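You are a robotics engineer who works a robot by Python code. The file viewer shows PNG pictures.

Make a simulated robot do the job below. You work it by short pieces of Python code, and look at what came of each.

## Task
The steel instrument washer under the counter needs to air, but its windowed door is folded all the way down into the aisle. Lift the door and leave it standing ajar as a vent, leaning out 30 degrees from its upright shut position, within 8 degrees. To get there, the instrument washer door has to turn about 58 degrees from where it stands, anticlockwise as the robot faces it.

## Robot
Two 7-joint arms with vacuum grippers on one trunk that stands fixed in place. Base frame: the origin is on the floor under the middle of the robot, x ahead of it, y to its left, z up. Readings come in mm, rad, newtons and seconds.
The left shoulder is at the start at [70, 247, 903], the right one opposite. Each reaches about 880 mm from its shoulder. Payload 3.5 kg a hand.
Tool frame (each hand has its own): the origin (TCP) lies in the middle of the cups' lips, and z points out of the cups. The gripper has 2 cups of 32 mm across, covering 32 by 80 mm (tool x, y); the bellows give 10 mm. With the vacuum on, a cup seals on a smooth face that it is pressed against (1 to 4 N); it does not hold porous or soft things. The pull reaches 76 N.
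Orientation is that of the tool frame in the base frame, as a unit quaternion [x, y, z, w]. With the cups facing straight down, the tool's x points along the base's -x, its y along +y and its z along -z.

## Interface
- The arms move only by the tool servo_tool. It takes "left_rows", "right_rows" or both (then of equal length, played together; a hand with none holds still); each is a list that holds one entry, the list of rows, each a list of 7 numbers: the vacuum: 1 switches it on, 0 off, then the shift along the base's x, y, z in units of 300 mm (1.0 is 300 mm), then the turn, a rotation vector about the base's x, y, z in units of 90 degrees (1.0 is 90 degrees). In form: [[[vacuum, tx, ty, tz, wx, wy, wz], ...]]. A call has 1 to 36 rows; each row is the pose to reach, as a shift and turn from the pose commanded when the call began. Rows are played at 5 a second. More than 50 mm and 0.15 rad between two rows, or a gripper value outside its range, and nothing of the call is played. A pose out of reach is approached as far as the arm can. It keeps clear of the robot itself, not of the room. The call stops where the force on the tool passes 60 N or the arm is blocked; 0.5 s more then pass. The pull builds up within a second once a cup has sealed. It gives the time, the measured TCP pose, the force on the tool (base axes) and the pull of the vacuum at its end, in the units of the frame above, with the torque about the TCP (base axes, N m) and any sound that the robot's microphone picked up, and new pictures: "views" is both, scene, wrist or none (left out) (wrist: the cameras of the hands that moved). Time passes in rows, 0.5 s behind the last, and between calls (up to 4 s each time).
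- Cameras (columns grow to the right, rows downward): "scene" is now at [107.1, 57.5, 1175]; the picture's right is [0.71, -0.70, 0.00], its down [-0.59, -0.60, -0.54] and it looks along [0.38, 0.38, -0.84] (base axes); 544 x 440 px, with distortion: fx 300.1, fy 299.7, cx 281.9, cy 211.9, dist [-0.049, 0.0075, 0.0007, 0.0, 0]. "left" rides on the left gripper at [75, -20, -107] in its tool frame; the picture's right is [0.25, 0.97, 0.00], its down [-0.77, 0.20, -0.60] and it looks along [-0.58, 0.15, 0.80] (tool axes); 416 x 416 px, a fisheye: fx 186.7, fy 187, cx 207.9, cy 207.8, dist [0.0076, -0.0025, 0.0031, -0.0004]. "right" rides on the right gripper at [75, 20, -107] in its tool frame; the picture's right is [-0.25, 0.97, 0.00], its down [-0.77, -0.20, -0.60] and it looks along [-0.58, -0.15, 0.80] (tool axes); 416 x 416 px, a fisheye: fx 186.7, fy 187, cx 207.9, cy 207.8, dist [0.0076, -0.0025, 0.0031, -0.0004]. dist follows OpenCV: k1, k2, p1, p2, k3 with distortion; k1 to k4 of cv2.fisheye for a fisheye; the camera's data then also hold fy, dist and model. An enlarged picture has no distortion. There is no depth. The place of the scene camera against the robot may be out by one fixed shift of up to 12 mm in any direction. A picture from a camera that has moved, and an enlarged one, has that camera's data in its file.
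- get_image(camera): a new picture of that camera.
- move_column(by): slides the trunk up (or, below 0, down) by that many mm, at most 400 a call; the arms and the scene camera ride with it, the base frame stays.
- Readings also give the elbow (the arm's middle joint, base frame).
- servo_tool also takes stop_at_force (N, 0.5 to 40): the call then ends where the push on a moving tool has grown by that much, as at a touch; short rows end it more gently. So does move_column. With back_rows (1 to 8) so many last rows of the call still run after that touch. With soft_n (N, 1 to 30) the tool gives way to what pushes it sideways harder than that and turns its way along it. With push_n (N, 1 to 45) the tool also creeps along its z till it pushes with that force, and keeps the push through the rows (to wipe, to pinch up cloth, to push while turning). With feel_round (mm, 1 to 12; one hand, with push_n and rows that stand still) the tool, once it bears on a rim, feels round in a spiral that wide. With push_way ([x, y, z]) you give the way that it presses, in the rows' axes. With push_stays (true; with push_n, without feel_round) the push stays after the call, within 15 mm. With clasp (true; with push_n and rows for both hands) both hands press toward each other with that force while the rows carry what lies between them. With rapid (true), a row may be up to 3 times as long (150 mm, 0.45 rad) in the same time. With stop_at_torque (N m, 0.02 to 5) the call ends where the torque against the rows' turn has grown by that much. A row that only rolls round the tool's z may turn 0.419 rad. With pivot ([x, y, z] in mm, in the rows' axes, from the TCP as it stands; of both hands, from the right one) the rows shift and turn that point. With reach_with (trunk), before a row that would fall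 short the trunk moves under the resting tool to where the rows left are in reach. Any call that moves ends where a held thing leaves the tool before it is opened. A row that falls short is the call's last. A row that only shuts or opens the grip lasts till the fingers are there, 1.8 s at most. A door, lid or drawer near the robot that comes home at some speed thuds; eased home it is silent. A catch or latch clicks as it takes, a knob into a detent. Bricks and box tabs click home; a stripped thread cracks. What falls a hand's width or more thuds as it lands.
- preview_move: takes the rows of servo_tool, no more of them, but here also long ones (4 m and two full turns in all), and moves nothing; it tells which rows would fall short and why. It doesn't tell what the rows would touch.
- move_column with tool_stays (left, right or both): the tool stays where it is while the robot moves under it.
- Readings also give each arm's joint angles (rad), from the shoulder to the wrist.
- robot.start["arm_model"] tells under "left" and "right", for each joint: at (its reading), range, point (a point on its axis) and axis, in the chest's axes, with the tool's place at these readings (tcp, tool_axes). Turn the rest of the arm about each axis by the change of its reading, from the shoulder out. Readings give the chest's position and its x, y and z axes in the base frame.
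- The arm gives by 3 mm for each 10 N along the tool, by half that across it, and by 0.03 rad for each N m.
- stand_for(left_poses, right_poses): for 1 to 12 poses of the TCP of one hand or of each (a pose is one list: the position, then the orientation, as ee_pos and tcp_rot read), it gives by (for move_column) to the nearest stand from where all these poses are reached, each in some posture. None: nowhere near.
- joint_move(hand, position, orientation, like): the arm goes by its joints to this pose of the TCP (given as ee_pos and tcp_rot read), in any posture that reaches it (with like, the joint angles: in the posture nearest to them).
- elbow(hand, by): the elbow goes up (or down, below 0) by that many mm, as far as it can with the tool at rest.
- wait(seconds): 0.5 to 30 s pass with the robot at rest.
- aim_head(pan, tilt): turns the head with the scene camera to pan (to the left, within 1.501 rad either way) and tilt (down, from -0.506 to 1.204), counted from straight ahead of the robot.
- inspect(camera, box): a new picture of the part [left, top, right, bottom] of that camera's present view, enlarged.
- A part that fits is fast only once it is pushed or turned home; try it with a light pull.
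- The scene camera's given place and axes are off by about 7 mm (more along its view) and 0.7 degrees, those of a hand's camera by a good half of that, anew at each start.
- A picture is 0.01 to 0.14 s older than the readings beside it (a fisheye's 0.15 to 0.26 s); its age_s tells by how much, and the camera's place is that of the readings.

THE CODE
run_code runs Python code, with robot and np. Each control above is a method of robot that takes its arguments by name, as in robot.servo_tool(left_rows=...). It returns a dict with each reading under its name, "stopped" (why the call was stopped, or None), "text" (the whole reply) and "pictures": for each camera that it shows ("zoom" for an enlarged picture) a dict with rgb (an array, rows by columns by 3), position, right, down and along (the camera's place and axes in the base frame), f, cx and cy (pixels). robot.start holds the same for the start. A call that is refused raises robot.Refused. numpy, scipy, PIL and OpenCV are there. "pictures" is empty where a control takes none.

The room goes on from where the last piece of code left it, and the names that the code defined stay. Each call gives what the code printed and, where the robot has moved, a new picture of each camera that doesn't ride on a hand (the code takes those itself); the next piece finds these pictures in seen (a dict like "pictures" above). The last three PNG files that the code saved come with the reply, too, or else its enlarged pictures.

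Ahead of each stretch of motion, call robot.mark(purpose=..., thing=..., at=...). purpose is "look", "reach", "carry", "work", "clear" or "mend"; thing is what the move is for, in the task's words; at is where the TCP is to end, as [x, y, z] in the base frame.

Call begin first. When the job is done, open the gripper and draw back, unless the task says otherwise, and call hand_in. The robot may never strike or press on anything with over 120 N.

Request:
begin()

```text
The code runs in /workdir/runs/start0.
time_s: 0.0
left_ee_pos: [347.4, 425.2, 839.9]
left_tcp_rot: [0.0, 1.0, -0.001, 0.001]
left_wrist_force: [0.1, 0.7, 0.0]
left_moment: [0.0, 0.03, 0.01]
left_pull: 0.1
left_joint angles: [2.96, -0.023, -0.674, 2.253, -0.18, -0.752, -0.539]
left_elbow: [159.1, 254.5, 1249.5]
right_ee_pos: [560.9, 24.4, 930.8]
right_tcp_rot: [0.0, 1.0, 0.0, 0.0]
right_wrist_force: [-0.7, -0.7, 0.3]
right_moment: [0.0, 0.02, -0.02]
right_pull: 0.2
right_joint angles: [2.538, -0.258, 0.618, 1.164, 0.614, -1.293, 0.051]
right_elbow: [283.7, -135.7, 1169.4]
trunk travel left (down, up): [-399.0, 441.0]
chest position: [-0.6, -0.5, 902.5]
chest axes: [[1.0, 0.0, -0.0001], [0.0, 1.0, -0.0001], [0.0001, 0.0001, 1.0]]
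head pan, tilt: [0.789, 0.997]
at 0 s; pictures: scene
```

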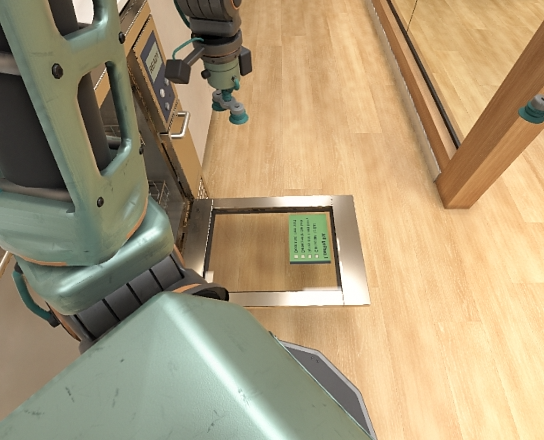

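```python
from PIL import Image
import json
print(robot.start.keys())
print(robot.start['arm_model'])
P={}
for c in ['scene','left','right']:
    r=robot.get_image(camera=c)
    p=r['pictures'][c]
    P[c]=p
    print(c,{k:v for k,v in p.items() if k!='rgb'})
    im=Image.fromarray(p['rgb']); im.resize((im.width*2,im.height*2),Image.LANCZOS).save(f'{c}.png')
```

```text
dict_keys(['stopped', 'text', 'time_s', 'left_ee_pos', 'left_tcp_rot', 'left_wrist_force', 'left_moment', 'left_pull', 'left_joint angles', 'left_elbow', 'right_ee_pos', 'right_tcp_rot', 'right_wrist_force', 'right_moment', 'right_pull', 'right_joint angles', 'right_elbow', 'trunk travel left (down, up)', 'chest position', 'chest axes', 'head pan, tilt', 'pictures', 'arm_model'])
{'left': {'at': [2.95955, -0.02304, -0.67352, 2.25322, -0.17977, -0.75136, -0.53948], 'range': [[-1.15192, 2.96706], [-0.40143, 2.56563], [-2.56563, 2.56563], [0.03491, 2.51327], [-1.46608, 1.46608], [-2.00713, 2.00713], [-3.00197, 3.00197]], 'point': [[69.9, 174.1, 0.1], [69.9, 246.6, 0.1], [89.3, 244.1, 105.5], [158.5, 257.7, 347.4], [302.0, 397.0, 184.6], [347.5, 424.2, 127.8], [347.6, 424.2, 72.8]], 'axis': [[0.0, -1.0, -0.0001], [-0.9835, 0.0, 0.1809], [-0.1809, 0.0232, -0.9832], [-0.6101, 0.7814, 0.1307], [0.6269, 0.3752, 0.6828], [0.5136, -0.858, 0.0], [-0.0001, -0.0001, 1.0]], 'slides': [False, False, False, False, False, False, False], 'tcp': [347.6, 424.2, -62.2], 'tool_axes': [[-1.0, 0.0, -0.0001], [0.0, 1.0, 0.0001], [0.0001, 0.0001, -1.0]]}, 'right': {'at': [2.53771, -0.25883, 0.61854, 1.16483, 0.61523, -1.29416, 0.05044], 'range': [[-1.15192, 2.96706], [-0.40143, 2.56563], [-2.56563, 2.56563], [0.03491, 2.51327], [-1.46608, 1.46608], [-2.00713, 2.00713], [-3.00197, 3.00197]], 'point': [[69.9, -174.3, 0.1], [69.9, -246.8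, 0.0], [128.7, -219.4, 85.3], [284.2, -138.0, 266.2], [486.1, 20.1, 239.0], [560.8, 23.9, 217.8], [560.8, 23.9, 162.8]], 'axis': [[0.0, -1.0, -0.0001], [0.8232, 0.0001, -0.5678], [0.5489, 0.2558, 0.7958], [-0.5957, 0.7876, 0.1577], [-0.2727, -0.0136, -0.962], [0.0505, -0.9987, -0.0002], [0.0001, 0.0002, -1.0]], 'slides': [False, False, False, False, False, False, False], 'tcp': [560.8, 24.0, 27.8], 'tool_axes': [[-1.0, -0.0001, -0.0001], [-0.0001, 1.0, 0.0002], [0.0001, 0.0002, -1.0]]}}
scene {'position': array([ 107.1,   57.5, 1175. ]), 'right': array([ 0.7094, -0.7048,  0.    ]), 'down': array([-0.592 , -0.5958, -0.5426]), 'along': array([ 0.3825,  0.3849, -0.84  ]), 'f': 300.1, 'cx': 281.9, 'cy': 211.9, 'fy': 299.7, 'dist': array([-0.049 ,  0.0075,  0.0007,  0.    ,  0.    ]), 'model': 'radial', 'age_s': 0.036}
left {'position': array([273.7, 404.3, 949.1]), 'right': array([-2.525e-01,  9.676e-01, -2.000e-04]), 'down': array([0.7707, 0.2013, 0.6046]), 'along': array([ 0.585 ,  0.1525, -0.7966]), 'f': 186.7, 'cx': 207.9, 'cy': 207.8, 'fy': 187.0, 'dist': array([ 0.0076, -0.0025,  0.0031, -0.0004]), 'model': 'fisheye', 'age_s': 0.199}
right {'position': array([ 485.9,   44.9, 1038.3]), 'right': array([2.541e-01, 9.672e-01, 3.000e-04]), 'down': array([ 0.7705, -0.2026,  0.6045]), 'along': array([ 0.5846, -0.1535, -0.7966]), 'f': 186.7, 'cx': 207.9, 'cy': 207.8, 'fy': 187.0, 'dist': array([ 0.0076, -0.0025,  0.0031, -0.0004]), 'model': 'fisheye', 'age_s': 0.247}
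at 0 s; pictures: scene.png, left.png, right.png
```

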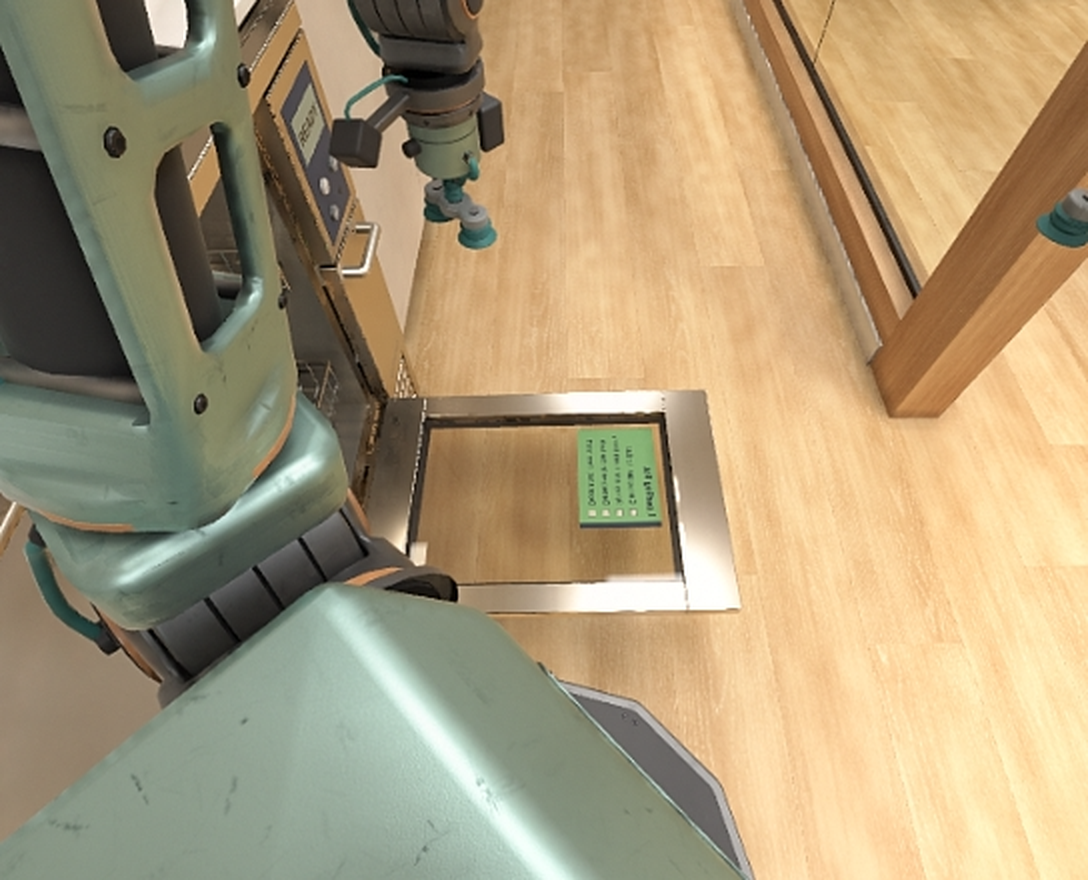

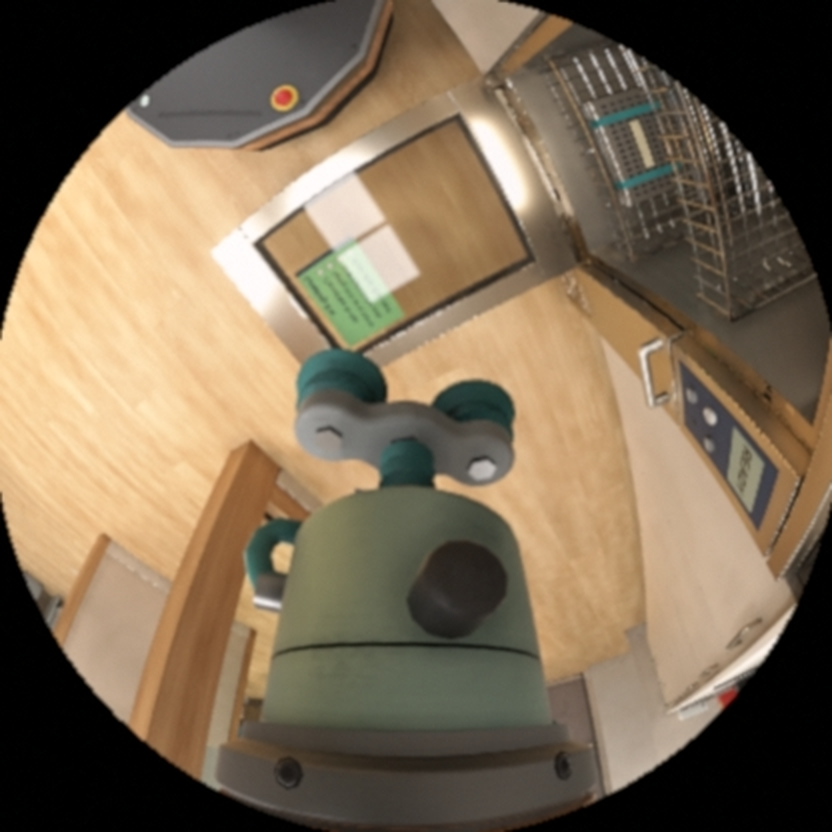

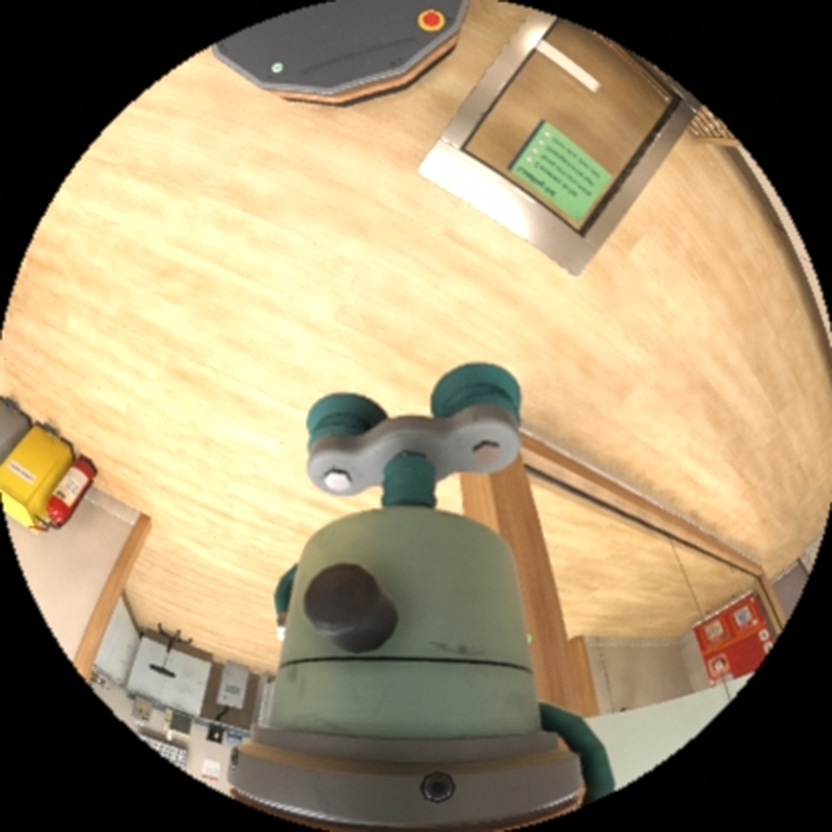

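```python
Z={}
def zoom(cam,box,name):
    r=robot.inspect(camera=cam,box=box)
    p=r['pictures']['zoom']; Z[name]=p
    print(name,p['rgb'].shape,{k:v for k,v in p.items() if k!='rgb'})
    im=Image.fromarray(p['rgb']); im.resize((im.width*2,im.height*2),Image.LANCZOS).save(f'{name}.png')
    return p
zoom('scene',[170,160,390,330],'s1')
zoom('left',[90,10,320,210],'l1')
zoom('right',[195,0,375,150],'r1')
```

```text
s1 (442, 544, 3) {'position': array([ 107.1,   57.5, 1175. ]), 'right': array([ 0.7094, -0.7048,  0.    ]), 'down': array([-0.592 , -0.5958, -0.5426]), 'along': array([ 0.3825,  0.3849, -0.84  ]), 'f': 732.1, 'cx': 276.6, 'cy': 138.5, 'age_s': 0.036}
l1 (416, 416, 3) {'position': array([273.7, 404.3, 949.1]), 'right': array([-2.525e-01,  9.676e-01, -2.000e-04]), 'down': array([0.7707, 0.2013, 0.6046]), 'along': array([ 0.585 ,  0.1525, -0.7966]), 'f': 97.0, 'cx': 207.8, 'cy': 207.8, 'age_s': 0.199}
r1 (416, 416, 3) {'position': array([ 485.9,   44.9, 1038.3]), 'right': array([2.541e-01, 9.672e-01, 3.000e-04]), 'down': array([ 0.7705, -0.2026,  0.6045]), 'along': array([ 0.5846, -0.1535, -0.7966]), 'f': 183.5, 'cx': 22.3, 'cy': 393.3, 'age_s': 0.247}
at 0 s; pictures: s1.png, l1.png, r1.png
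```

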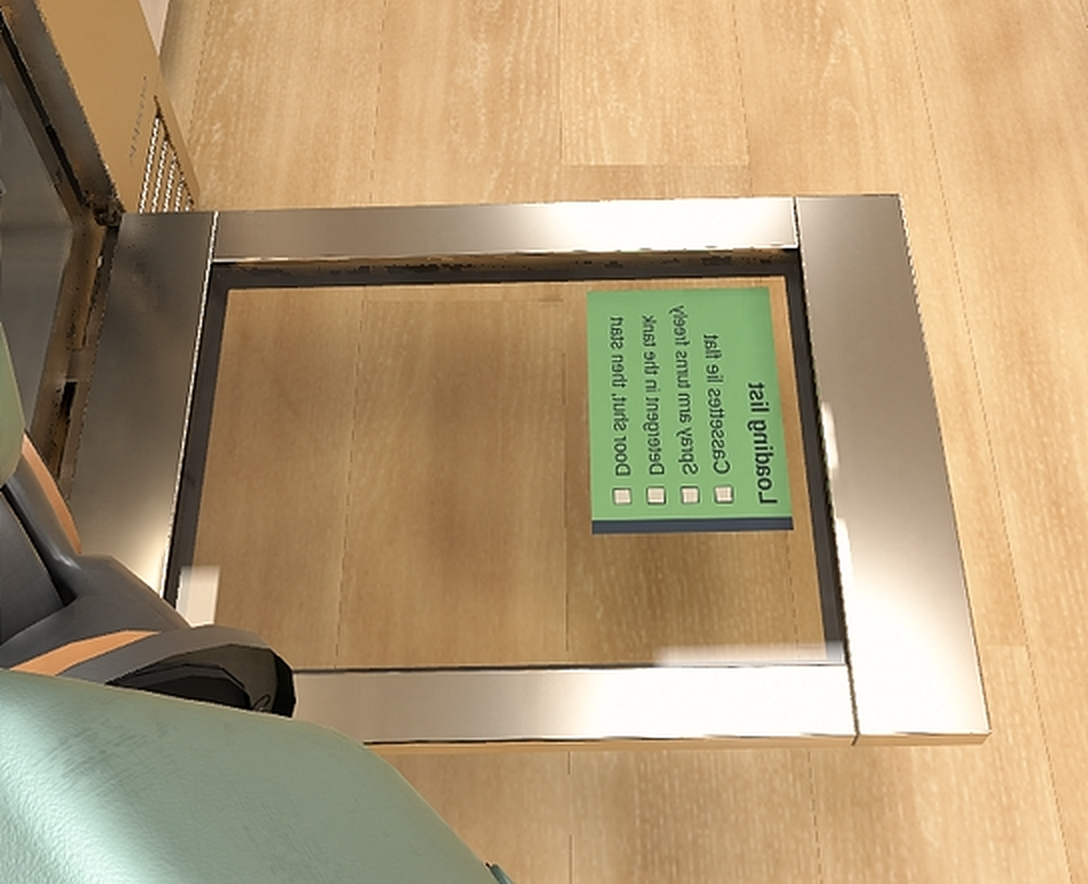

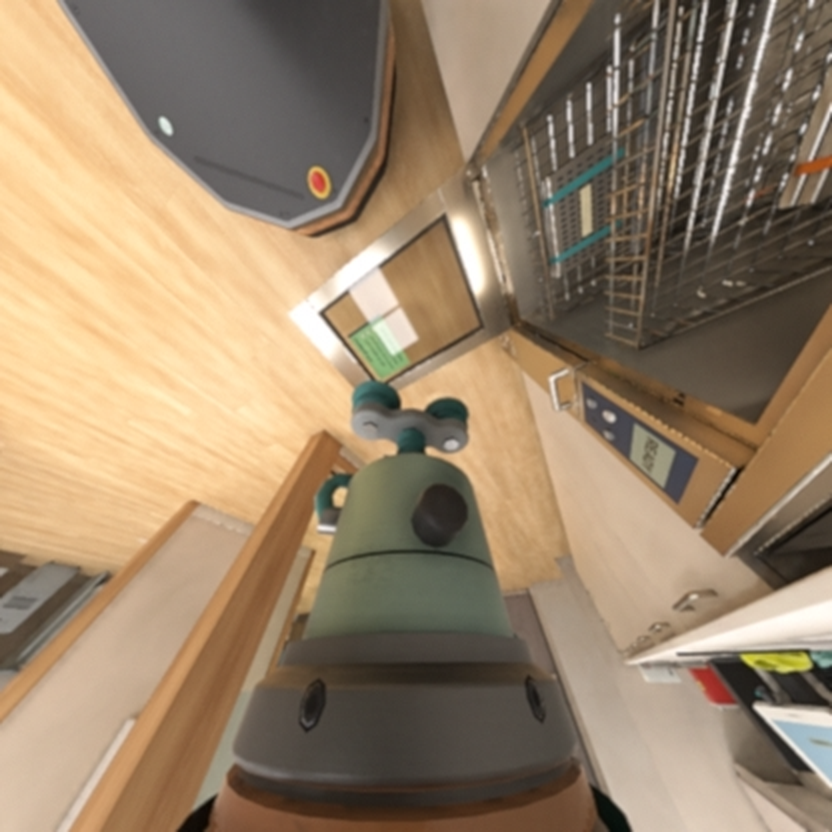

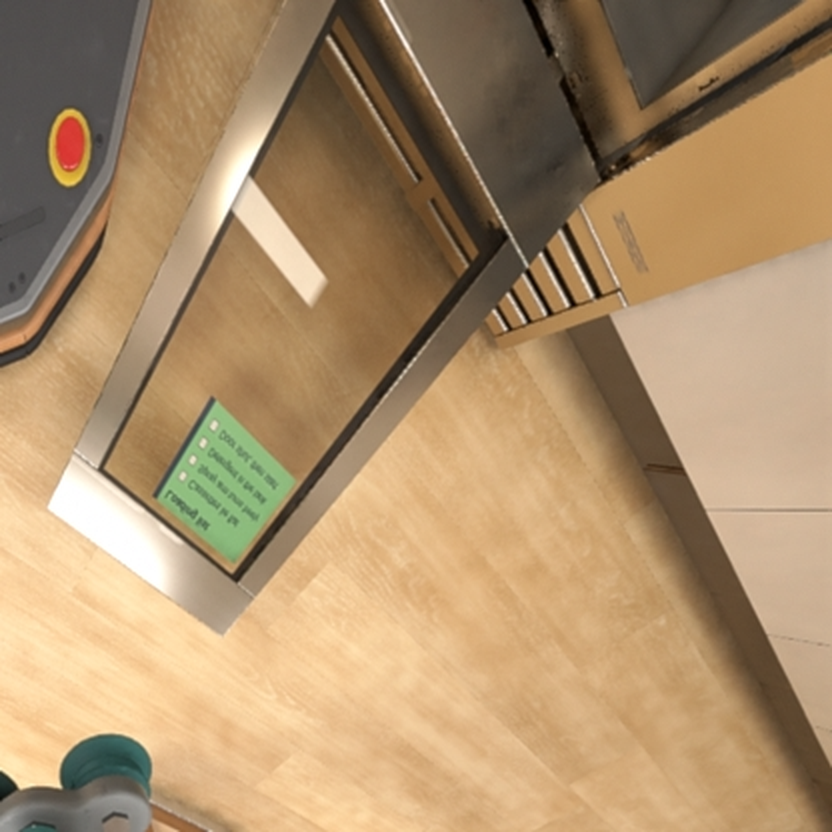

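```python
import cv2
def ray(p,u,v,s=1):
    if s!=1: u=(u+0.5)/s-0.5; v=(v+0.5)/s-0.5
    fx=p['f']; fy=p.get('fy',fx)
    K=np.array([[fx,0,p['cx']],[0,fy,p['cy']],[0,0,1.]])
    pt=np.array([[[u,v]]],float)
    m=p.get('model')
    if m=='fisheye': x,y=cv2.fisheye.undistortPoints(pt,K,np.array(p['dist'],float))[0,0]
    elif m=='radial': x,y=cv2.undistortPoints(pt,K,np.array(p['dist'],float))[0,0]
    else: x,y=(u-p['cx'])/fx,(v-p['cy'])/fy
    d=x*np.array(p['right'])+y*np.array(p['down'])+np.array(p['along'])
    return np.array(p['position'],float),d/np.linalg.norm(d)
def tri(rs):
    A=np.zeros((3,3));b=np.zeros(3)
    for o,d in rs:
        M=np.eye(3)-np.outer(d,d);A+=M;b+=M@o
    x=np.linalg.solve(A,b)
    return x,[round(float(np.linalg.norm(np.cross(x-o,d))),1) for o,d in rs]
def onz(r,z):
    o,d=r; return o+d*(z-o[2])/d[2]
def proj(p,X):
    X=np.atleast_2d(X).astype(float)-p['position']
    c=np.stack([X@p['right'],X@p['down'],X@p['along']],1)
    fx=p['f']; fy=p.get('fy',fx)
    K=np.array([[fx,0,p['cx']],[0,fy,p['cy']],[0,0,1.]])
    m=p.get('model')
    if m=='fisheye': return cv2.fisheye.projectPoints(c[None],np.zeros(3),np.zeros(3),K,np.array(p['dist'],float))[0][0]
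    return cv2.projectPoints(c,np.zeros(3),np.zeros(3),K,np.array(p['dist'],float) if m=='radial' else None)[0][:,0]
np.set_printoptions(precision=3,suppress=True)
s1,l1,r1=Z['s1'],Z['l1'],Z['r1']
pts={
'free_near':[ray(s1,990,731,2),ray(r1,48,508,2),ray(l1,289,314,2)],
'free_far':[ray(s1,899,195,2),ray(r1,223,634,2)],
'hinge_far':[ray(s1,122,213,2),ray(r1,600,182,2),ray(l1,511,328,2)],
'seam_far':[ray(s1,795,197,2),ray(r1,253,594,2)],
'seam_near':[ray(s1,857,735,2),ray(r1,75,452,2)],
'seamh_far':[ray(s1,217,212,2),ray(r1,527,267,2)],
}
for k,v in pts.items(): print(k,*tri(v))
zoom('scene',[100,0,260,210],'s2')
zoom('left',[225,10,345,150],'l2')
zoom('left',[290,110,416,300],'l3')
```

```text
free_near [483.023  47.966 265.622] [5.2, 3.8, 3.7]
free_far [779.138 348.307 242.278] [0.1, 0.1]
hinge_far [345.591 768.994 236.548] [9.0, 10.0, 8.7]
seam_far [715.485 401.491 247.644] [1.1, 1.1]
seam_near [427.396 108.476 236.874] [2.0, 2.0]
seamh_far [398.464 737.88  215.29 ] [4.7, 4.7]
s2 (442, 544, 3) {'position': array([ 107.1,   57.5, 1175. ]), 'right': array([ 0.709, -0.705,  0.   ]), 'down': array([-0.592, -0.596, -0.543]), 'along': array([ 0.383,  0.385, -0.84 ]), 'f': 604.1, 'cx': 484.8, 'cy': 445.4, 'age_s': 0.036}
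l2 (416, 416, 3) {'position': array([273.7, 404.3, 949.1]), 'right': array([-0.253,  0.968, -0.   ]), 'down': array([0.771, 0.201, 0.605]), 'along': array([ 0.585,  0.152, -0.797]), 'f': 202.9, 'cx': -19.4, 'cy': 435.0, 'age_s': 0.199}
l3 (416, 416, 3) {'position': array([273.7, 404.3, 949.1]), 'right': array([-0.253,  0.968, -0.   ]), 'down': array([0.771, 0.201, 0.605]), 'along': array([ 0.585,  0.152, -0.797]), 'f': 97.0, 'cx': 207.8, 'cy': 207.8, 'age_s': 0.199}
at 0 s; pictures: s2.png, l2.png, l3.png
```

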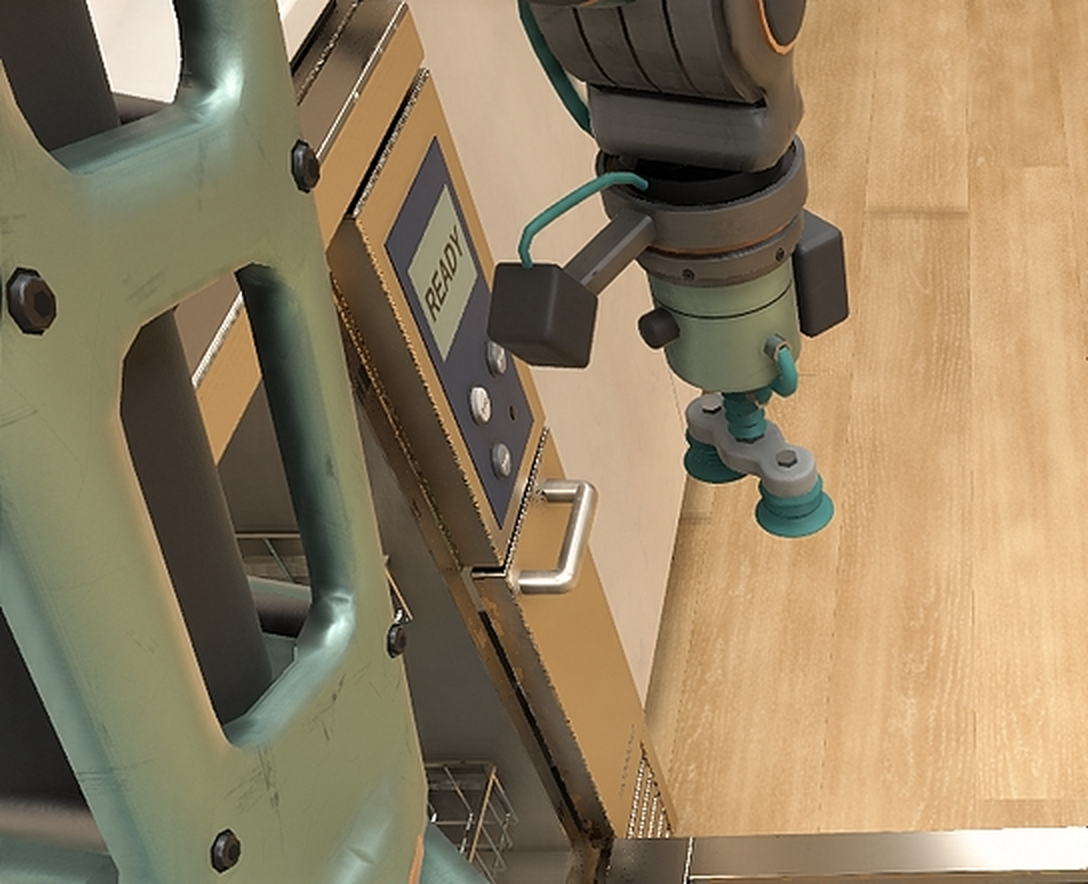

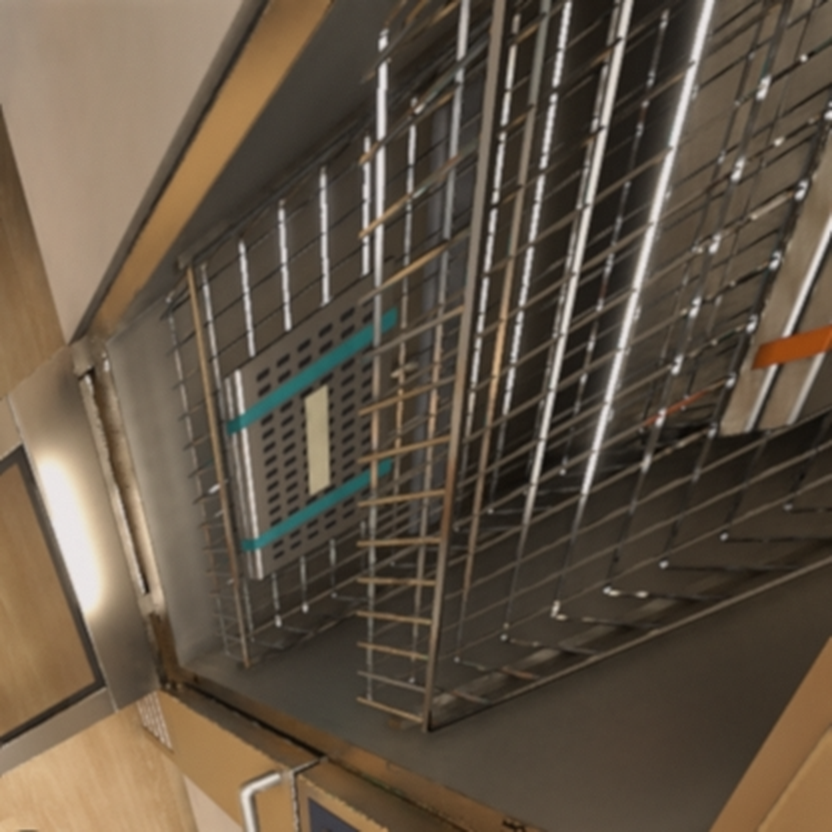

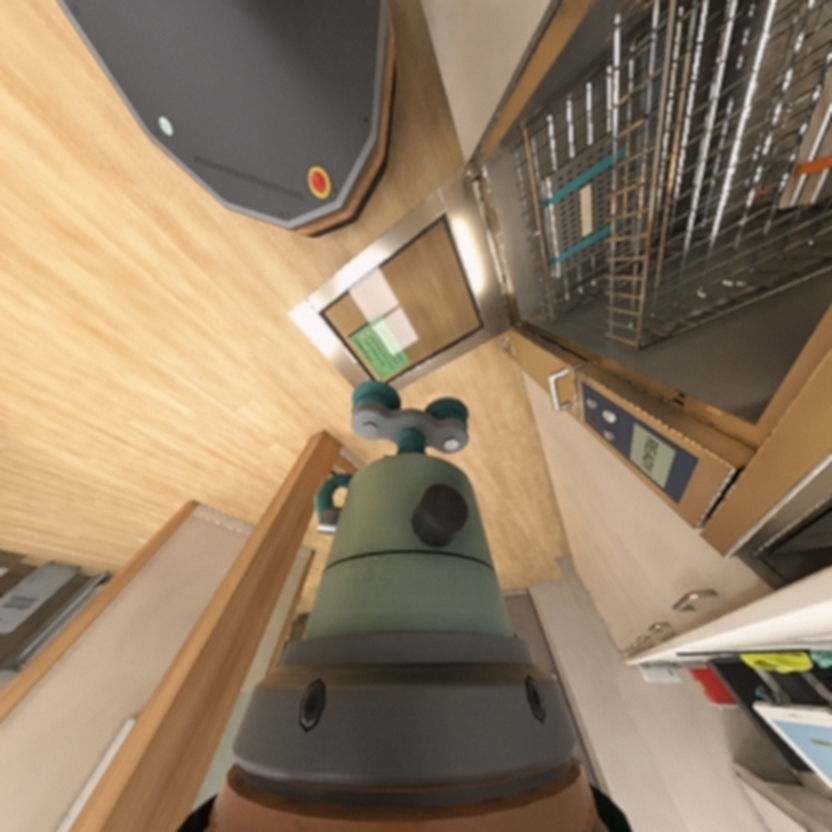

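```python
s2,l2,l3=Z['s2'],Z['l2'],Z['l3']
pts2={
'pan_tl':[ray(s2,352,218,2),ray(l3,738,468,2)],
'pan_tr':[ray(s2,428,70,2),ray(l3,700,527,2)],
'pan_bl':[ray(s2,503,570,2),ray(l3,578,372,2)],
'pan_br':[ray(s2,548,428,2),ray(l3,581,430,2)],
'top_fr':[ray(s2,405,5,2),ray(l3,726,556,2)],
}
O=np.array([197,618,0.]); eo=np.array([0.715,-0.699,0]); eh=np.array([0.699,0.715,0]); ez=np.array([0,0,1.])
def df(X): X=np.array(X)-O; return np.array([X@eo,X@eh,X@ez])
for k,v in {**pts,**pts2}.items():
    x,e=tri(v); print(k,x,e,df(x))
im=Image.fromarray(P['left']['rgb']).crop((280,130,416,380)); im.resize((im.width*5,im.height*5),Image.BICUBIC).save('lc.png')
zoom('scene',[0,0,180,146],'s3')
zoom('right',[290,20,416,200],'r2')
```

```text
free_near [483.023  47.966 265.622] [5.2, 3.8, 3.7] [ 602.96  -207.645  265.622]
free_far [779.138 348.307 242.278] [0.1, 0.1] [604.743 214.084 242.278]
hinge_far [345.591 768.994 236.548] [9.0, 10.0, 8.7] [  0.697 211.826 236.548]
seam_far [715.485 401.491 247.644] [1.1, 1.1] [522.056 207.617 247.644]
seam_near [427.396 108.476 236.874] [2.0, 2.0] [ 520.891 -203.263  236.874]
seamh_far [398.464 737.88  215.29 ] [4.7, 4.7] [ 60.251 226.537 215.29 ]
pan_tl [351.6   800.588 807.222] [4.6, 4.6] [-17.09  238.616 807.222]
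pan_tr [465.324 901.539 815.601] [2.0, 2.0] [ -6.342 390.289 815.601]
pan_bl [369.019 853.512 493.289] [3.1, 3.1] [-41.629 288.632 493.289]
pan_br [ 628.196 1261.852  292.86 ] [14.5, 14.5] [-141.747  761.76   292.86 ]
top_fr [466.195 898.114 852.245] [4.7, 4.7] [ -3.325 388.449 852.245]
s3 (442, 544, 3) {'position': array([ 107.1,   57.5, 1175. ]), 'right': array([ 0.709, -0.705,  0.   ]), 'down': array([-0.592, -0.596, -0.543]), 'along': array([ 0.383,  0.385, -0.84 ]), 'f': 829.1, 'cx': 827.7, 'cy': 624.7, 'age_s': 0.036}
r2 (416, 416, 3) {'position': array([ 485.9,   44.9, 1038.3]), 'right': array([0.254, 0.967, 0.   ]), 'down': array([ 0.77 , -0.203,  0.605]), 'along': array([ 0.585, -0.153, -0.797]), 'f': 198.1, 'cx': -9.1, 'cy': 424.7, 'age_s': 0.247}
at 0 s; pictures: lc.png, s3.png, r2.png
```

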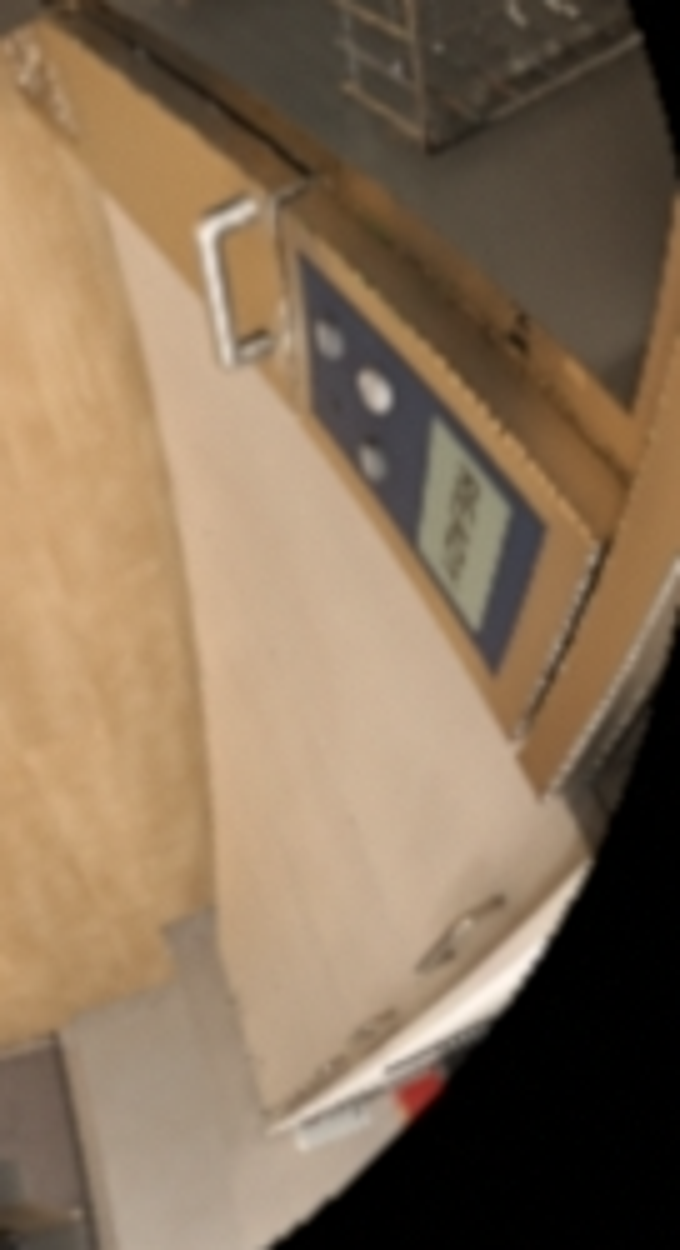

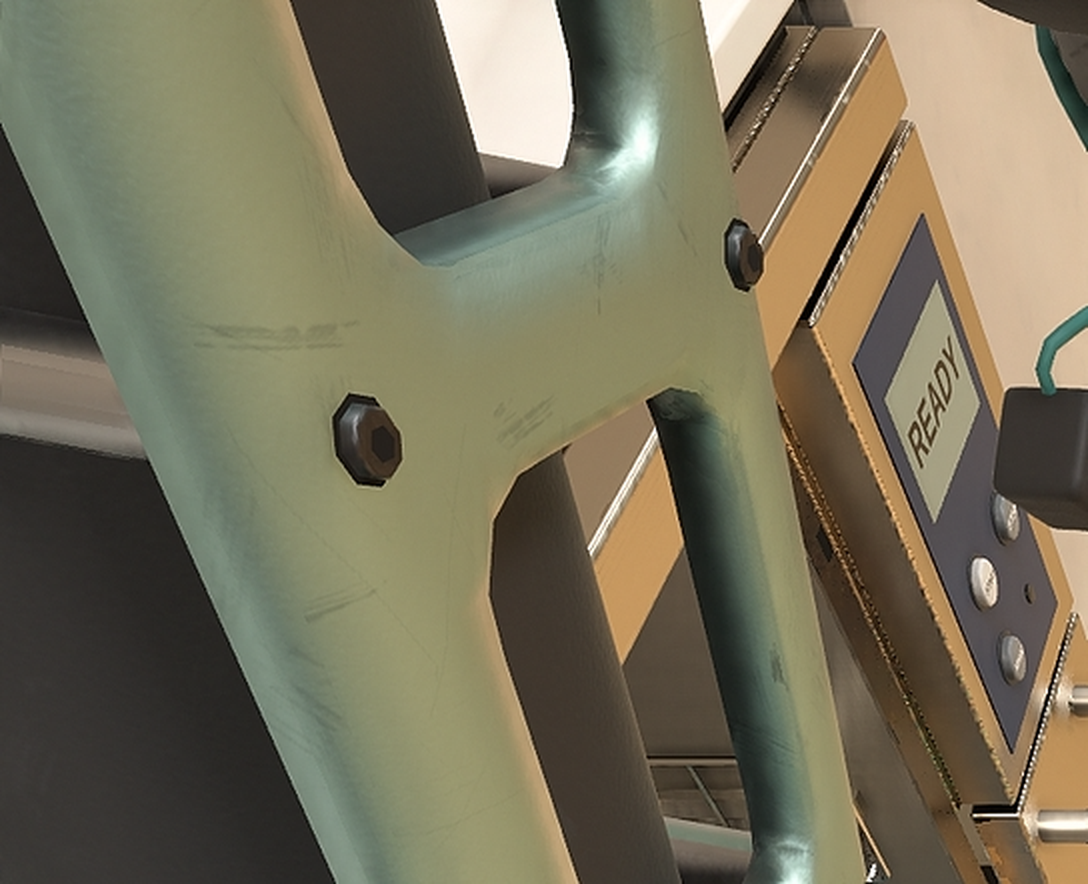

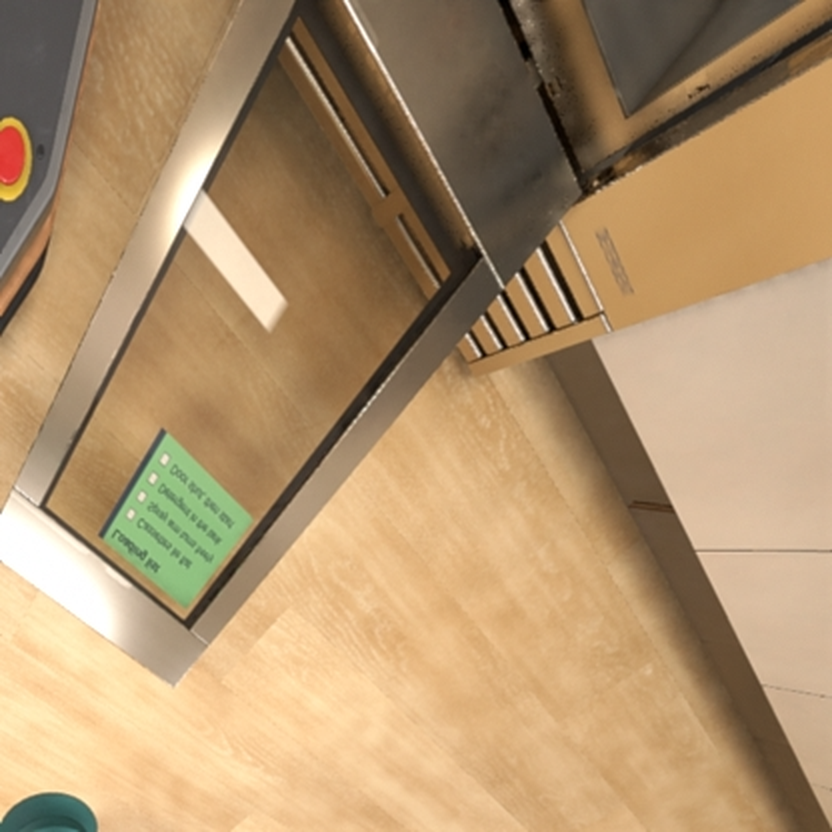

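```python
from scipy.spatial.transform import Rotation as R
HZ=222.
def door_pose(ang,r,h,lift=0,flip=False):
    # ang: elevation of the door above level, deg
    a=np.radians(ang)
    u=eo*np.cos(a)+ez*np.sin(a); n=-eo*np.sin(a)+ez*np.cos(a)
    p=O+ez*HZ+u*r+eh*h+n*lift
    M=np.stack([-u,eh,-n],1) if not flip else np.stack([u,-eh,-n],1)
    return p,R.from_matrix(M)
eo/=np.linalg.norm(eo); eh/=np.linalg.norm(eh)
for hand in ['left','right']:
  for h in [-140,-70,0,70,140]:
    poses=[]
    for a in [2,12,22,32,42,52,60,64]:
        p,q=door_pose(a,563,h); poses.append([*p,*q.as_quat()])
    p,q=door_pose(60,563,h,25); poses.append([*p,*q.as_quat()])
    poses=[[float(x) for x in p] for p in poses]
    r=robot.stand_for(**{hand+'_poses':poses})
    print(hand,h,r['text'])
```

```text
left -140 by: -300.0
left -70 by: -200.0
left 0 by: -300.0
left 70 by: -200.0
left 140 by: -300.0
right -140 by: None
right -70 by: None
right 0 by: None
right 70 by: None
right 140 by: None
at 0 s; pictures: scene
```

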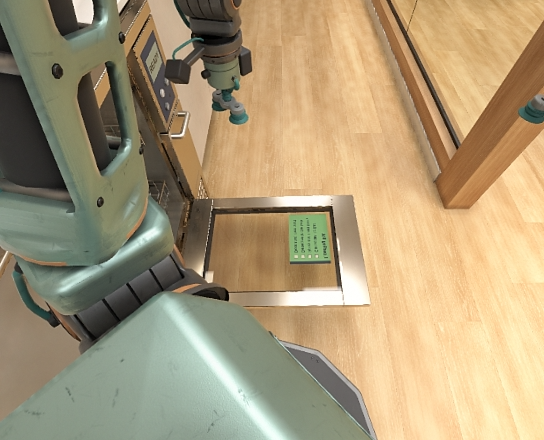

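```python
from scipy.optimize import least_squares
AM=robot.start['arm_model']['left']
q0=np.array(AM['at']); rng=np.array(AM['range']); pp=np.array(AM['point']); ax=np.array(AM['axis']); ax/=np.linalg.norm(ax,axis=1)[:,None]
tcp0=np.array(AM['tcp']); T0=np.array(AM['tool_axes']).T
def rod(a,t):
    K=np.array([[0,-a[2],a[1]],[a[2],0,-a[0]],[-a[1],a[0],0]]); return np.eye(3)+np.sin(t)*K+(1-np.cos(t))*K@K
def fk(q,cz):
    Rm=np.eye(3);t=np.array([0,0,cz],float);J=[];A=[]
    for i in range(7):
        J.append(Rm@pp[i]+t);A.append(Rm@ax[i])
        Ri=rod(ax[i],q[i]-q0[i]); t=t+Rm@(pp[i]-Ri@pp[i]); Rm=Rm@Ri
    return Rm@tcp0+t,Rm@T0,np.array(J),np.array(A)
def ik(p,Rq,cz,qs,it=80):
    q=qs.copy();M=Rq.as_matrix()
    for _ in range(it):
        x,Rm,J,A=fk(q,cz)
        e=np.r_[(p-x)/300,R.from_matrix(M@Rm.T).as_rotvec()]
        if np.linalg.norm(e)<1e-3: return q,True
        Jm=np.r_[np.cross(A,x-J).T/300,A.T]
        dq=Jm.T@np.linalg.solve(Jm@Jm.T+1e-3*np.eye(6),e)
        blk=((q<=rng[:,0]+1e-6)&(dq<0))|((q>=rng[:,1]-1e-6)&(dq>0))
        if blk.any():
            Jm[:,blk]=0; dq=Jm.T@np.linalg.solve(Jm@Jm.T+1e-3*np.eye(6),e)
        dq*=min(1,0.4/np.abs(dq).max())
        q=np.clip(q+dq,rng[:,0],rng[:,1])
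    return q,False
def marg(q): return np.minimum(q-rng[:,0],rng[:,1]-q).min()
print([df(j) for j in fk(q0,902.5)[2]])
rs=np.random.RandomState(0)
def sols(p,Rq,cz,n=30):
    out=[]
    for _ in range(n):
        q,ok=ik(p,Rq,cz,rs.uniform(rng[:,0],rng[:,1]),50)
        if ok: out.append(q)
    return out
for cz in [600,700,800,900]:
  for h in [-70,0,70,140]:
    s=''
    for a in [2,30,60]:
        p,Rq=door_pose(a,563,h); S=sols(p,Rq,cz)
        if S:
            b=max(S,key=marg); s+=f' | a{a} m{marg(b):.2f} el{np.round(df(fk(b,cz)[2][3]))}'
        else: s+=f' | a{a} none'
    print(cz,h,s)
```

```text
[array([ 219.429, -406.267,  902.6  ]), array([ 168.747, -354.425,  902.6  ]), array([ 184.367, -342.651, 1008.   ]), array([ 224.342, -284.551, 1249.9  ]), array([ 229.574,  -84.627, 1087.1  ]), array([ 243.095,  -33.37 , 1030.3  ]), array([243.166, -33.3  , 975.3  ])]
code6:25: RuntimeWarning: divide by zero encountered in scalar divide
  dq*=min(1,0.4/np.abs(dq).max())
600 -70  | a2 m0.67 el[348. -52. 670.] | a30 m0.34 el[100. -19. 707.] | a60 m0.02 el[-106. -125.  622.]
600 0  | a2 m0.48 el[397. -99. 708.] | a30 m0.35 el[ 307. -206.  896.] | a60 m0.05 el[-75. -92. 622.]
600 70  | a2 m0.66 el[361. -57. 660.] | a30 m0.36 el[ 227. -130.  874.] | a60 m0.08 el[ -22. -214.  870.]
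600 140  | a2 m0.65 el[371. -59. 595.] | a30 m0.64 el[140. -34. 757.] | a60 m0.09 el[-38. -77. 696.]
700 -70  | a2 m0.50 el[337. -42. 648.] | a30 m0.31 el[106.  -9. 772.] | a60 m0.12 el[-114. -143.  640.]
700 0  | a2 m0.63 el[375. -61. 696.] | a30 m0.51 el[ 312. -141.  950.] | a60 m0.35 el[-133. -162.  715.]
700 70  | a2 m0.65 el[361. -56. 646.] | a30 m0.75 el[117. -17. 810.] | a60 m0.40 el[-104. -123.  720.]
700 140  | a2 m0.50 el[382. -79. 617.] | a30 m0.72 el[282. -71. 888.] | a60 m0.24 el[-59. -79. 720.]
800 -70  | a2 m0.65 el[363. -76. 684.] | a30 m0.40 el[105.  -5. 751.] | a60 m0.05 el[ -65. -220. 1036.]
800 0  | a2 m0.60 el[375. -85. 684.] | a30 m0.57 el[315. -79. 977.] | a60 m0.30 el[-118. -159.  709.]
800 70  | a2 m0.48 el[ 388. -108.  660.] | a30 m0.82 el[128.  -1. 844.] | a60 m0.54 el[-121. -143.  806.]
800 140  | a2 none | a30 m0.92 el[209. -13. 903.] | a60 m0.63 el[ -85. -102.  808.]
900 -70  | a2 m0.40 el[ 385. -167.  684.] | a30 m0.54 el[127.  -3. 843.] | a60 m0.10 el[ 109.  -62. 1098.]
900 0  | a2 none | a30 m0.74 el[120.  -3. 845.] | a60 m0.33 el[   6.  -96. 1088.]
900 70  | a2 none | a30 m0.94 el[221.  -3. 947.] | a60 m0.58 el[-117. -144.  850.]
900 140  | a2 none | a30 m1.19 el[190.   3. 895.] | a60 m0.85 el[ -85. -101.  890.]
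at 0 s; pictures: none, as the robot has not moved
```

```python
def sd_env(X):
    X=np.atleast_2d(X)-O; o=X@eo; z=X[:,2]
    def quad(o0,z0):
        a=o-o0;b=z-z0
        return np.where((a>0)|(b>0),np.hypot(np.maximum(a,0),np.maximum(b,0)),np.maximum(a,b))
    return np.minimum(quad(0,855),quad(-50,915))
def clear(q,cz):
    x,Rm,J,A=fk(q,cz); c=np.vstack([J[1:],x]); t=np.linspace(0,1,8)[:,None]
    return min(sd_env(c[i]*(1-t)+c[i+1]*t).min() for i in range(len(c)-1))
def manifold(p,Rq,cz,q,step=0.05):
    out=[q]
    for sg in (1,-1):
        qq=q.copy();prev=None
        for _ in range(90):
            x,Rm,J,A=fk(qq,cz); Jm=np.r_[np.cross(A,x-J).T/300,A.T]
            n=np.linalg.svd(Jm)[2][-1]
            n=n*sg if prev is None else n*np.sign(n@prev)
            prev=n; q2=qq+step*n
            if marg(q2)<0: break
            qq,ok=ik(p,Rq,cz,q2,10)
            if not ok: break
            out.append(qq)
    return out
import warnings; warnings.filterwarnings('ignore')
for cz in [700,800,900,1000,1100]:
  for h in [-70,0,70,150]:
    p,Rq=door_pose(60,570,h); S=sols(p,Rq,cz,10)
    M=[m for s in S[:4] for m in manifold(p,Rq,cz,s) if marg(m)>0.08]
    if not M: print(cz,h,'none'); continue
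    b=max(M,key=lambda q:clear(q,cz))
    print(cz,h,'clear',round(clear(b,cz)),'el',np.round(df(fk(b,cz)[2][3])),'q',np.round(b,2))
```

```text
700 -70 clear -16 el [-106. -290.  922.] q [ 0.68  2.48  2.31  2.4  -0.15 -0.62 -1.32]
700 0 clear 26 el [ -52. -239.  958.] q [ 0.37  2.48  2.32  2.18 -0.43 -0.67 -1.28]
700 70 clear 52 el [ 104. -154.  990.] q [ 2.88  0.48 -1.01  1.85 -1.32 -0.56 -0.97]
700 150 clear 53 el [  55. -112.  939.] q [ 2.88  0.72 -0.77  1.52 -1.13 -0.72 -0.86]
800 -70 none
800 0 clear 58 el [  26. -160. 1066.] q [-0.06  2.48  2.16  2.22 -0.82 -0.48 -1.48]
800 70 clear 57 el [  60. -117. 1045.] q [ 2.87  0.69 -0.9   1.95 -1.01 -0.52 -1.29]
800 150 clear 55 el [  55.  -79. 1000.] q [ 2.74  0.82 -0.73  1.6  -1.03 -0.62 -1.11]
900 -70 clear 59 el [  25. -101. 1109.] q [ 2.87  0.83 -1.03  2.42 -0.83 -0.27 -1.89]
900 0 clear 60 el [   6.  -99. 1092.] q [-0.22  2.24  2.23  2.19 -0.73 -0.36 -1.72]
900 70 clear 59 el [  28.  -75. 1075.] q [-0.39  2.22  2.37  1.93 -0.83 -0.45 -1.53]
900 150 clear 57 el [  52.  -45. 1039.] q [ 2.51  0.96 -0.59  1.57 -0.97 -0.55 -1.29]
1000 -70 clear 58 el [ -22.  -68. 1099.] q [ 2.74  1.17 -0.87  2.27 -0.67 -0.19 -2.07]
1000 0 clear 60 el [ -11.  -60. 1099.] q [-0.47  1.98  2.42  2.06 -0.66 -0.3  -1.88]
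1000 70 clear 61 el [   7.  -46. 1087.] q [ 2.49  1.16 -0.52  1.81 -0.7  -0.42 -1.71]
1000 150 clear 62 el [ -33.  -59. 1022.] q [ 2.39  1.41 -0.01  1.53 -0.21 -0.67 -1.81]
1100 -70 clear 58 el [ -26.  -53. 1098.] q [ 1.98  1.37 -0.18  2.05 -0.65 -0.19 -2.15]
1100 0 clear 61 el [ -20.  -49. 1099.] q [ 1.97  1.36 -0.06  1.85 -0.6  -0.31 -1.99]
1100 70 clear 63 el [   3.  -37. 1092.] q [ 1.79  1.3   0.14  1.61 -0.64 -0.44 -1.82]
1100 150 clear 74 el [ -28.  -66. 1019.] q [ 0.52  1.37  1.98  1.32  0.1  -0.71 -2.14]
at 0 s; pictures: none, as the robot has not moved
```

```python
HO,HZ,HD=-10.,197.,25.
def door_pose(ang,r,h,lift=0):
    a=np.radians(ang)
    u=eo*np.cos(a)+ez*np.sin(a); n=-eo*np.sin(a)+ez*np.cos(a)
    p=O+eo*HO+ez*HZ+u*r+eh*h+n*(lift+HD)
    return p,R.from_matrix(np.stack([-u,eh,-n],1))
import time; t0=time.time()
for cz in [510,600,750,900,1100,1250,1340]:
  for h in [-160,-60,60,160]:
    p,Rq=door_pose(59,590,h); S=sols(p,Rq,cz,16)
    M=[]
    for s in S:
        if M and np.abs(np.array(M)-s).max(1).min()<0.15: continue
        M+=manifold(p,Rq,cz,s,0.08)
    M=[m for m in M if marg(m)>0.05]
    if not M: print(cz,h,'none'); continue
    b=max(M,key=lambda q:clear(q,cz)); J=fk(b,cz)[2]
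    print(cz,h,'clear',round(clear(b,cz)),'el',np.round(df(J[3])),'j5',np.round(df(J[4])),'q',np.round(b,2))
print(time.time()-t0)
zoom('scene',[165,180,235,237],'s4')
zoom('right',[315,25,375,85],'r4')
zoom('left',[220,20,270,70],'l4')
```

```text
510 -160 none
510 -60 clear -80 el [ -80. -117.  613.] j5 [  58. -116.  831.] q [ 0.31  1.79 -2.27  1.91  1.4  -0.83 -1.37]
510 60 none
510 160 clear 41 el [ 41. -97. 725.] j5 [ 48. 157. 766.] q [ 2.88  0.84 -0.31  0.87 -1.41 -1.2  -0.04]
600 -160 clear -75 el [-75. -92. 613.] j5 [  47. -206.  810.] q [ 0.39  1.52 -2.02  2.44  1.41 -0.84 -0.91]
600 -60 clear -87 el [ -87. -104.  618.] j5 [  54. -110.  834.] q [ 2.06  1.63  2.25  2.15  1.41 -0.72 -1.35]
600 60 clear -9 el [ -29. -227.  871.] j5 [ 51.  10. 807.] q [ 0.28  2.5   2.44  1.81 -0.63 -0.92 -0.95]
600 160 clear 41 el [  42. -123.  842.] j5 [ 41. 130. 792.] q [-0.19  2.4   2.47  1.25 -1.24 -0.92 -0.51]
750 -160 none
750 -60 clear 50 el [ 145. -187. 1067.] j5 [  50. -100.  843.] q [ 2.86  0.31 -1.29  2.4  -1.34 -0.54 -1.44]
750 60 clear 46 el [  37. -159. 1020.] j5 [ 48.  17. 833.] q [-0.09  2.51  2.21  1.97 -0.93 -0.62 -1.23]
750 160 clear 45 el [ 42. -96. 964.] j5 [ 45. 116. 819.] q [ 2.84  0.81 -0.74  1.52 -1.03 -0.73 -1.  ]
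900 -160 none
900 -60 clear 50 el [ -44. -138. 1091.] j5 [ 50. -83. 858.] q [ 0.08  2.21  2.03  2.39 -0.52 -0.32 -1.89]
900 60 clear 51 el [   5.  -89. 1077.] j5 [ 51.  24. 850.] q [ 2.88  0.95 -0.83  1.97 -0.72 -0.48 -1.59]
900 160 clear 49 el [ -28.  -73. 1004.] j5 [ 60. 108. 844.] q [ 2.88  1.2  -0.5   1.59 -0.36 -0.73 -1.58]
1100 -160 clear 44 el [ -74.  -92. 1074.] j5 [  46. -164.  857.] q [-0.76  1.59  2.5   2.25 -0.55 -0.08 -2.44]
1100 -60 clear 51 el [ -72.  -89. 1088.] j5 [ 51. -76. 862.] q [-0.05  1.62  2.04  2.03 -0.39 -0.25 -2.21]
1100 60 clear 58 el [ -38.  -62. 1083.] j5 [ 58.  27. 861.] q [ 1.81  1.45  0.3   1.67 -0.38 -0.48 -1.97]
1100 160 clear 71 el [ -31.  -72. 1005.] j5 [ 77. 121. 872.] q [ 0.32  1.33  2.32  1.26  0.33 -0.73 -2.28]
1250 -160 clear 54 el [ -81. -157. 1086.] j5 [  53. -171.  866.] q [-0.35  1.15  2.23  1.78 -0.31 -0.25 -2.55]
1250 -60 clear 63 el [ -68. -141. 1085.] j5 [ 61. -80. 871.] q [ 2.88  1.99 -0.76  1.58 -0.11 -0.41 -2.45]
1250 60 clear 79 el [ -25. -121. 1058.] j5 [ 76.  34. 879.] q [-0.    1.06  2.5   1.19  0.28 -0.64 -2.55]
1250 160 clear 110 el [ 204. -105.  994.] j5 [135.  94. 847.] q [ 0.68  0.36 -1.38  0.61  0.12  1.63  1.01]
1340 -160 clear 110 el [ 334. -268. 1034.] j5 [ 163. -201.  852.] q [ 0.59 -0.21 -0.85  1.41  0.33  1.91  0.6 ]
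1340 -60 clear 110 el [ 298. -229. 1030.] j5 [ 155. -110.  852.] q [ 0.57 -0.08 -1.05  1.19  0.24  1.82  0.73]
1340 60 clear 101 el [  76. -124. 1082.] j5 [ 97.  47. 889.] q [ 0.27  0.76  2.38  0.55  0.54 -0.88 -2.92]
1340 160 none
5.191491603851318
s4 (442, 544, 3) {'position': array([ 107.1,   57.5, 1175. ]), 'right': array([ 0.709, -0.705,  0.   ]), 'down': array([-0.592, -0.596, -0.543]), 'along': array([ 0.383,  0.385, -0.84 ]), 'f': 2303.1, 'cx': 904.5, 'cy': 247.2, 'age_s': 0.036}
r4 (416, 416, 3) {'position': array([ 485.9,   44.9, 1038.3]), 'right': array([0.254, 0.967, 0.   ]), 'down': array([ 0.77 , -0.203,  0.605]), 'along': array([ 0.585, -0.153, -0.797]), 'f': 303.8, 'cx': -235.7, 'cy': 651.4, 'age_s': 0.247}
l4 (416, 416, 3) {'position': array([273.7, 404.3, 949.1]), 'right': array([-0.253,  0.968, -0.   ]), 'down': array([0.771, 0.201, 0.605]), 'along': array([ 0.585,  0.152, -0.797]), 'f': 558.2, 'cx': 33.1, 'cy': 920.5, 'age_s': 0.199}
at 0 s; pictures: s4.png, r4.png, l4.png
```

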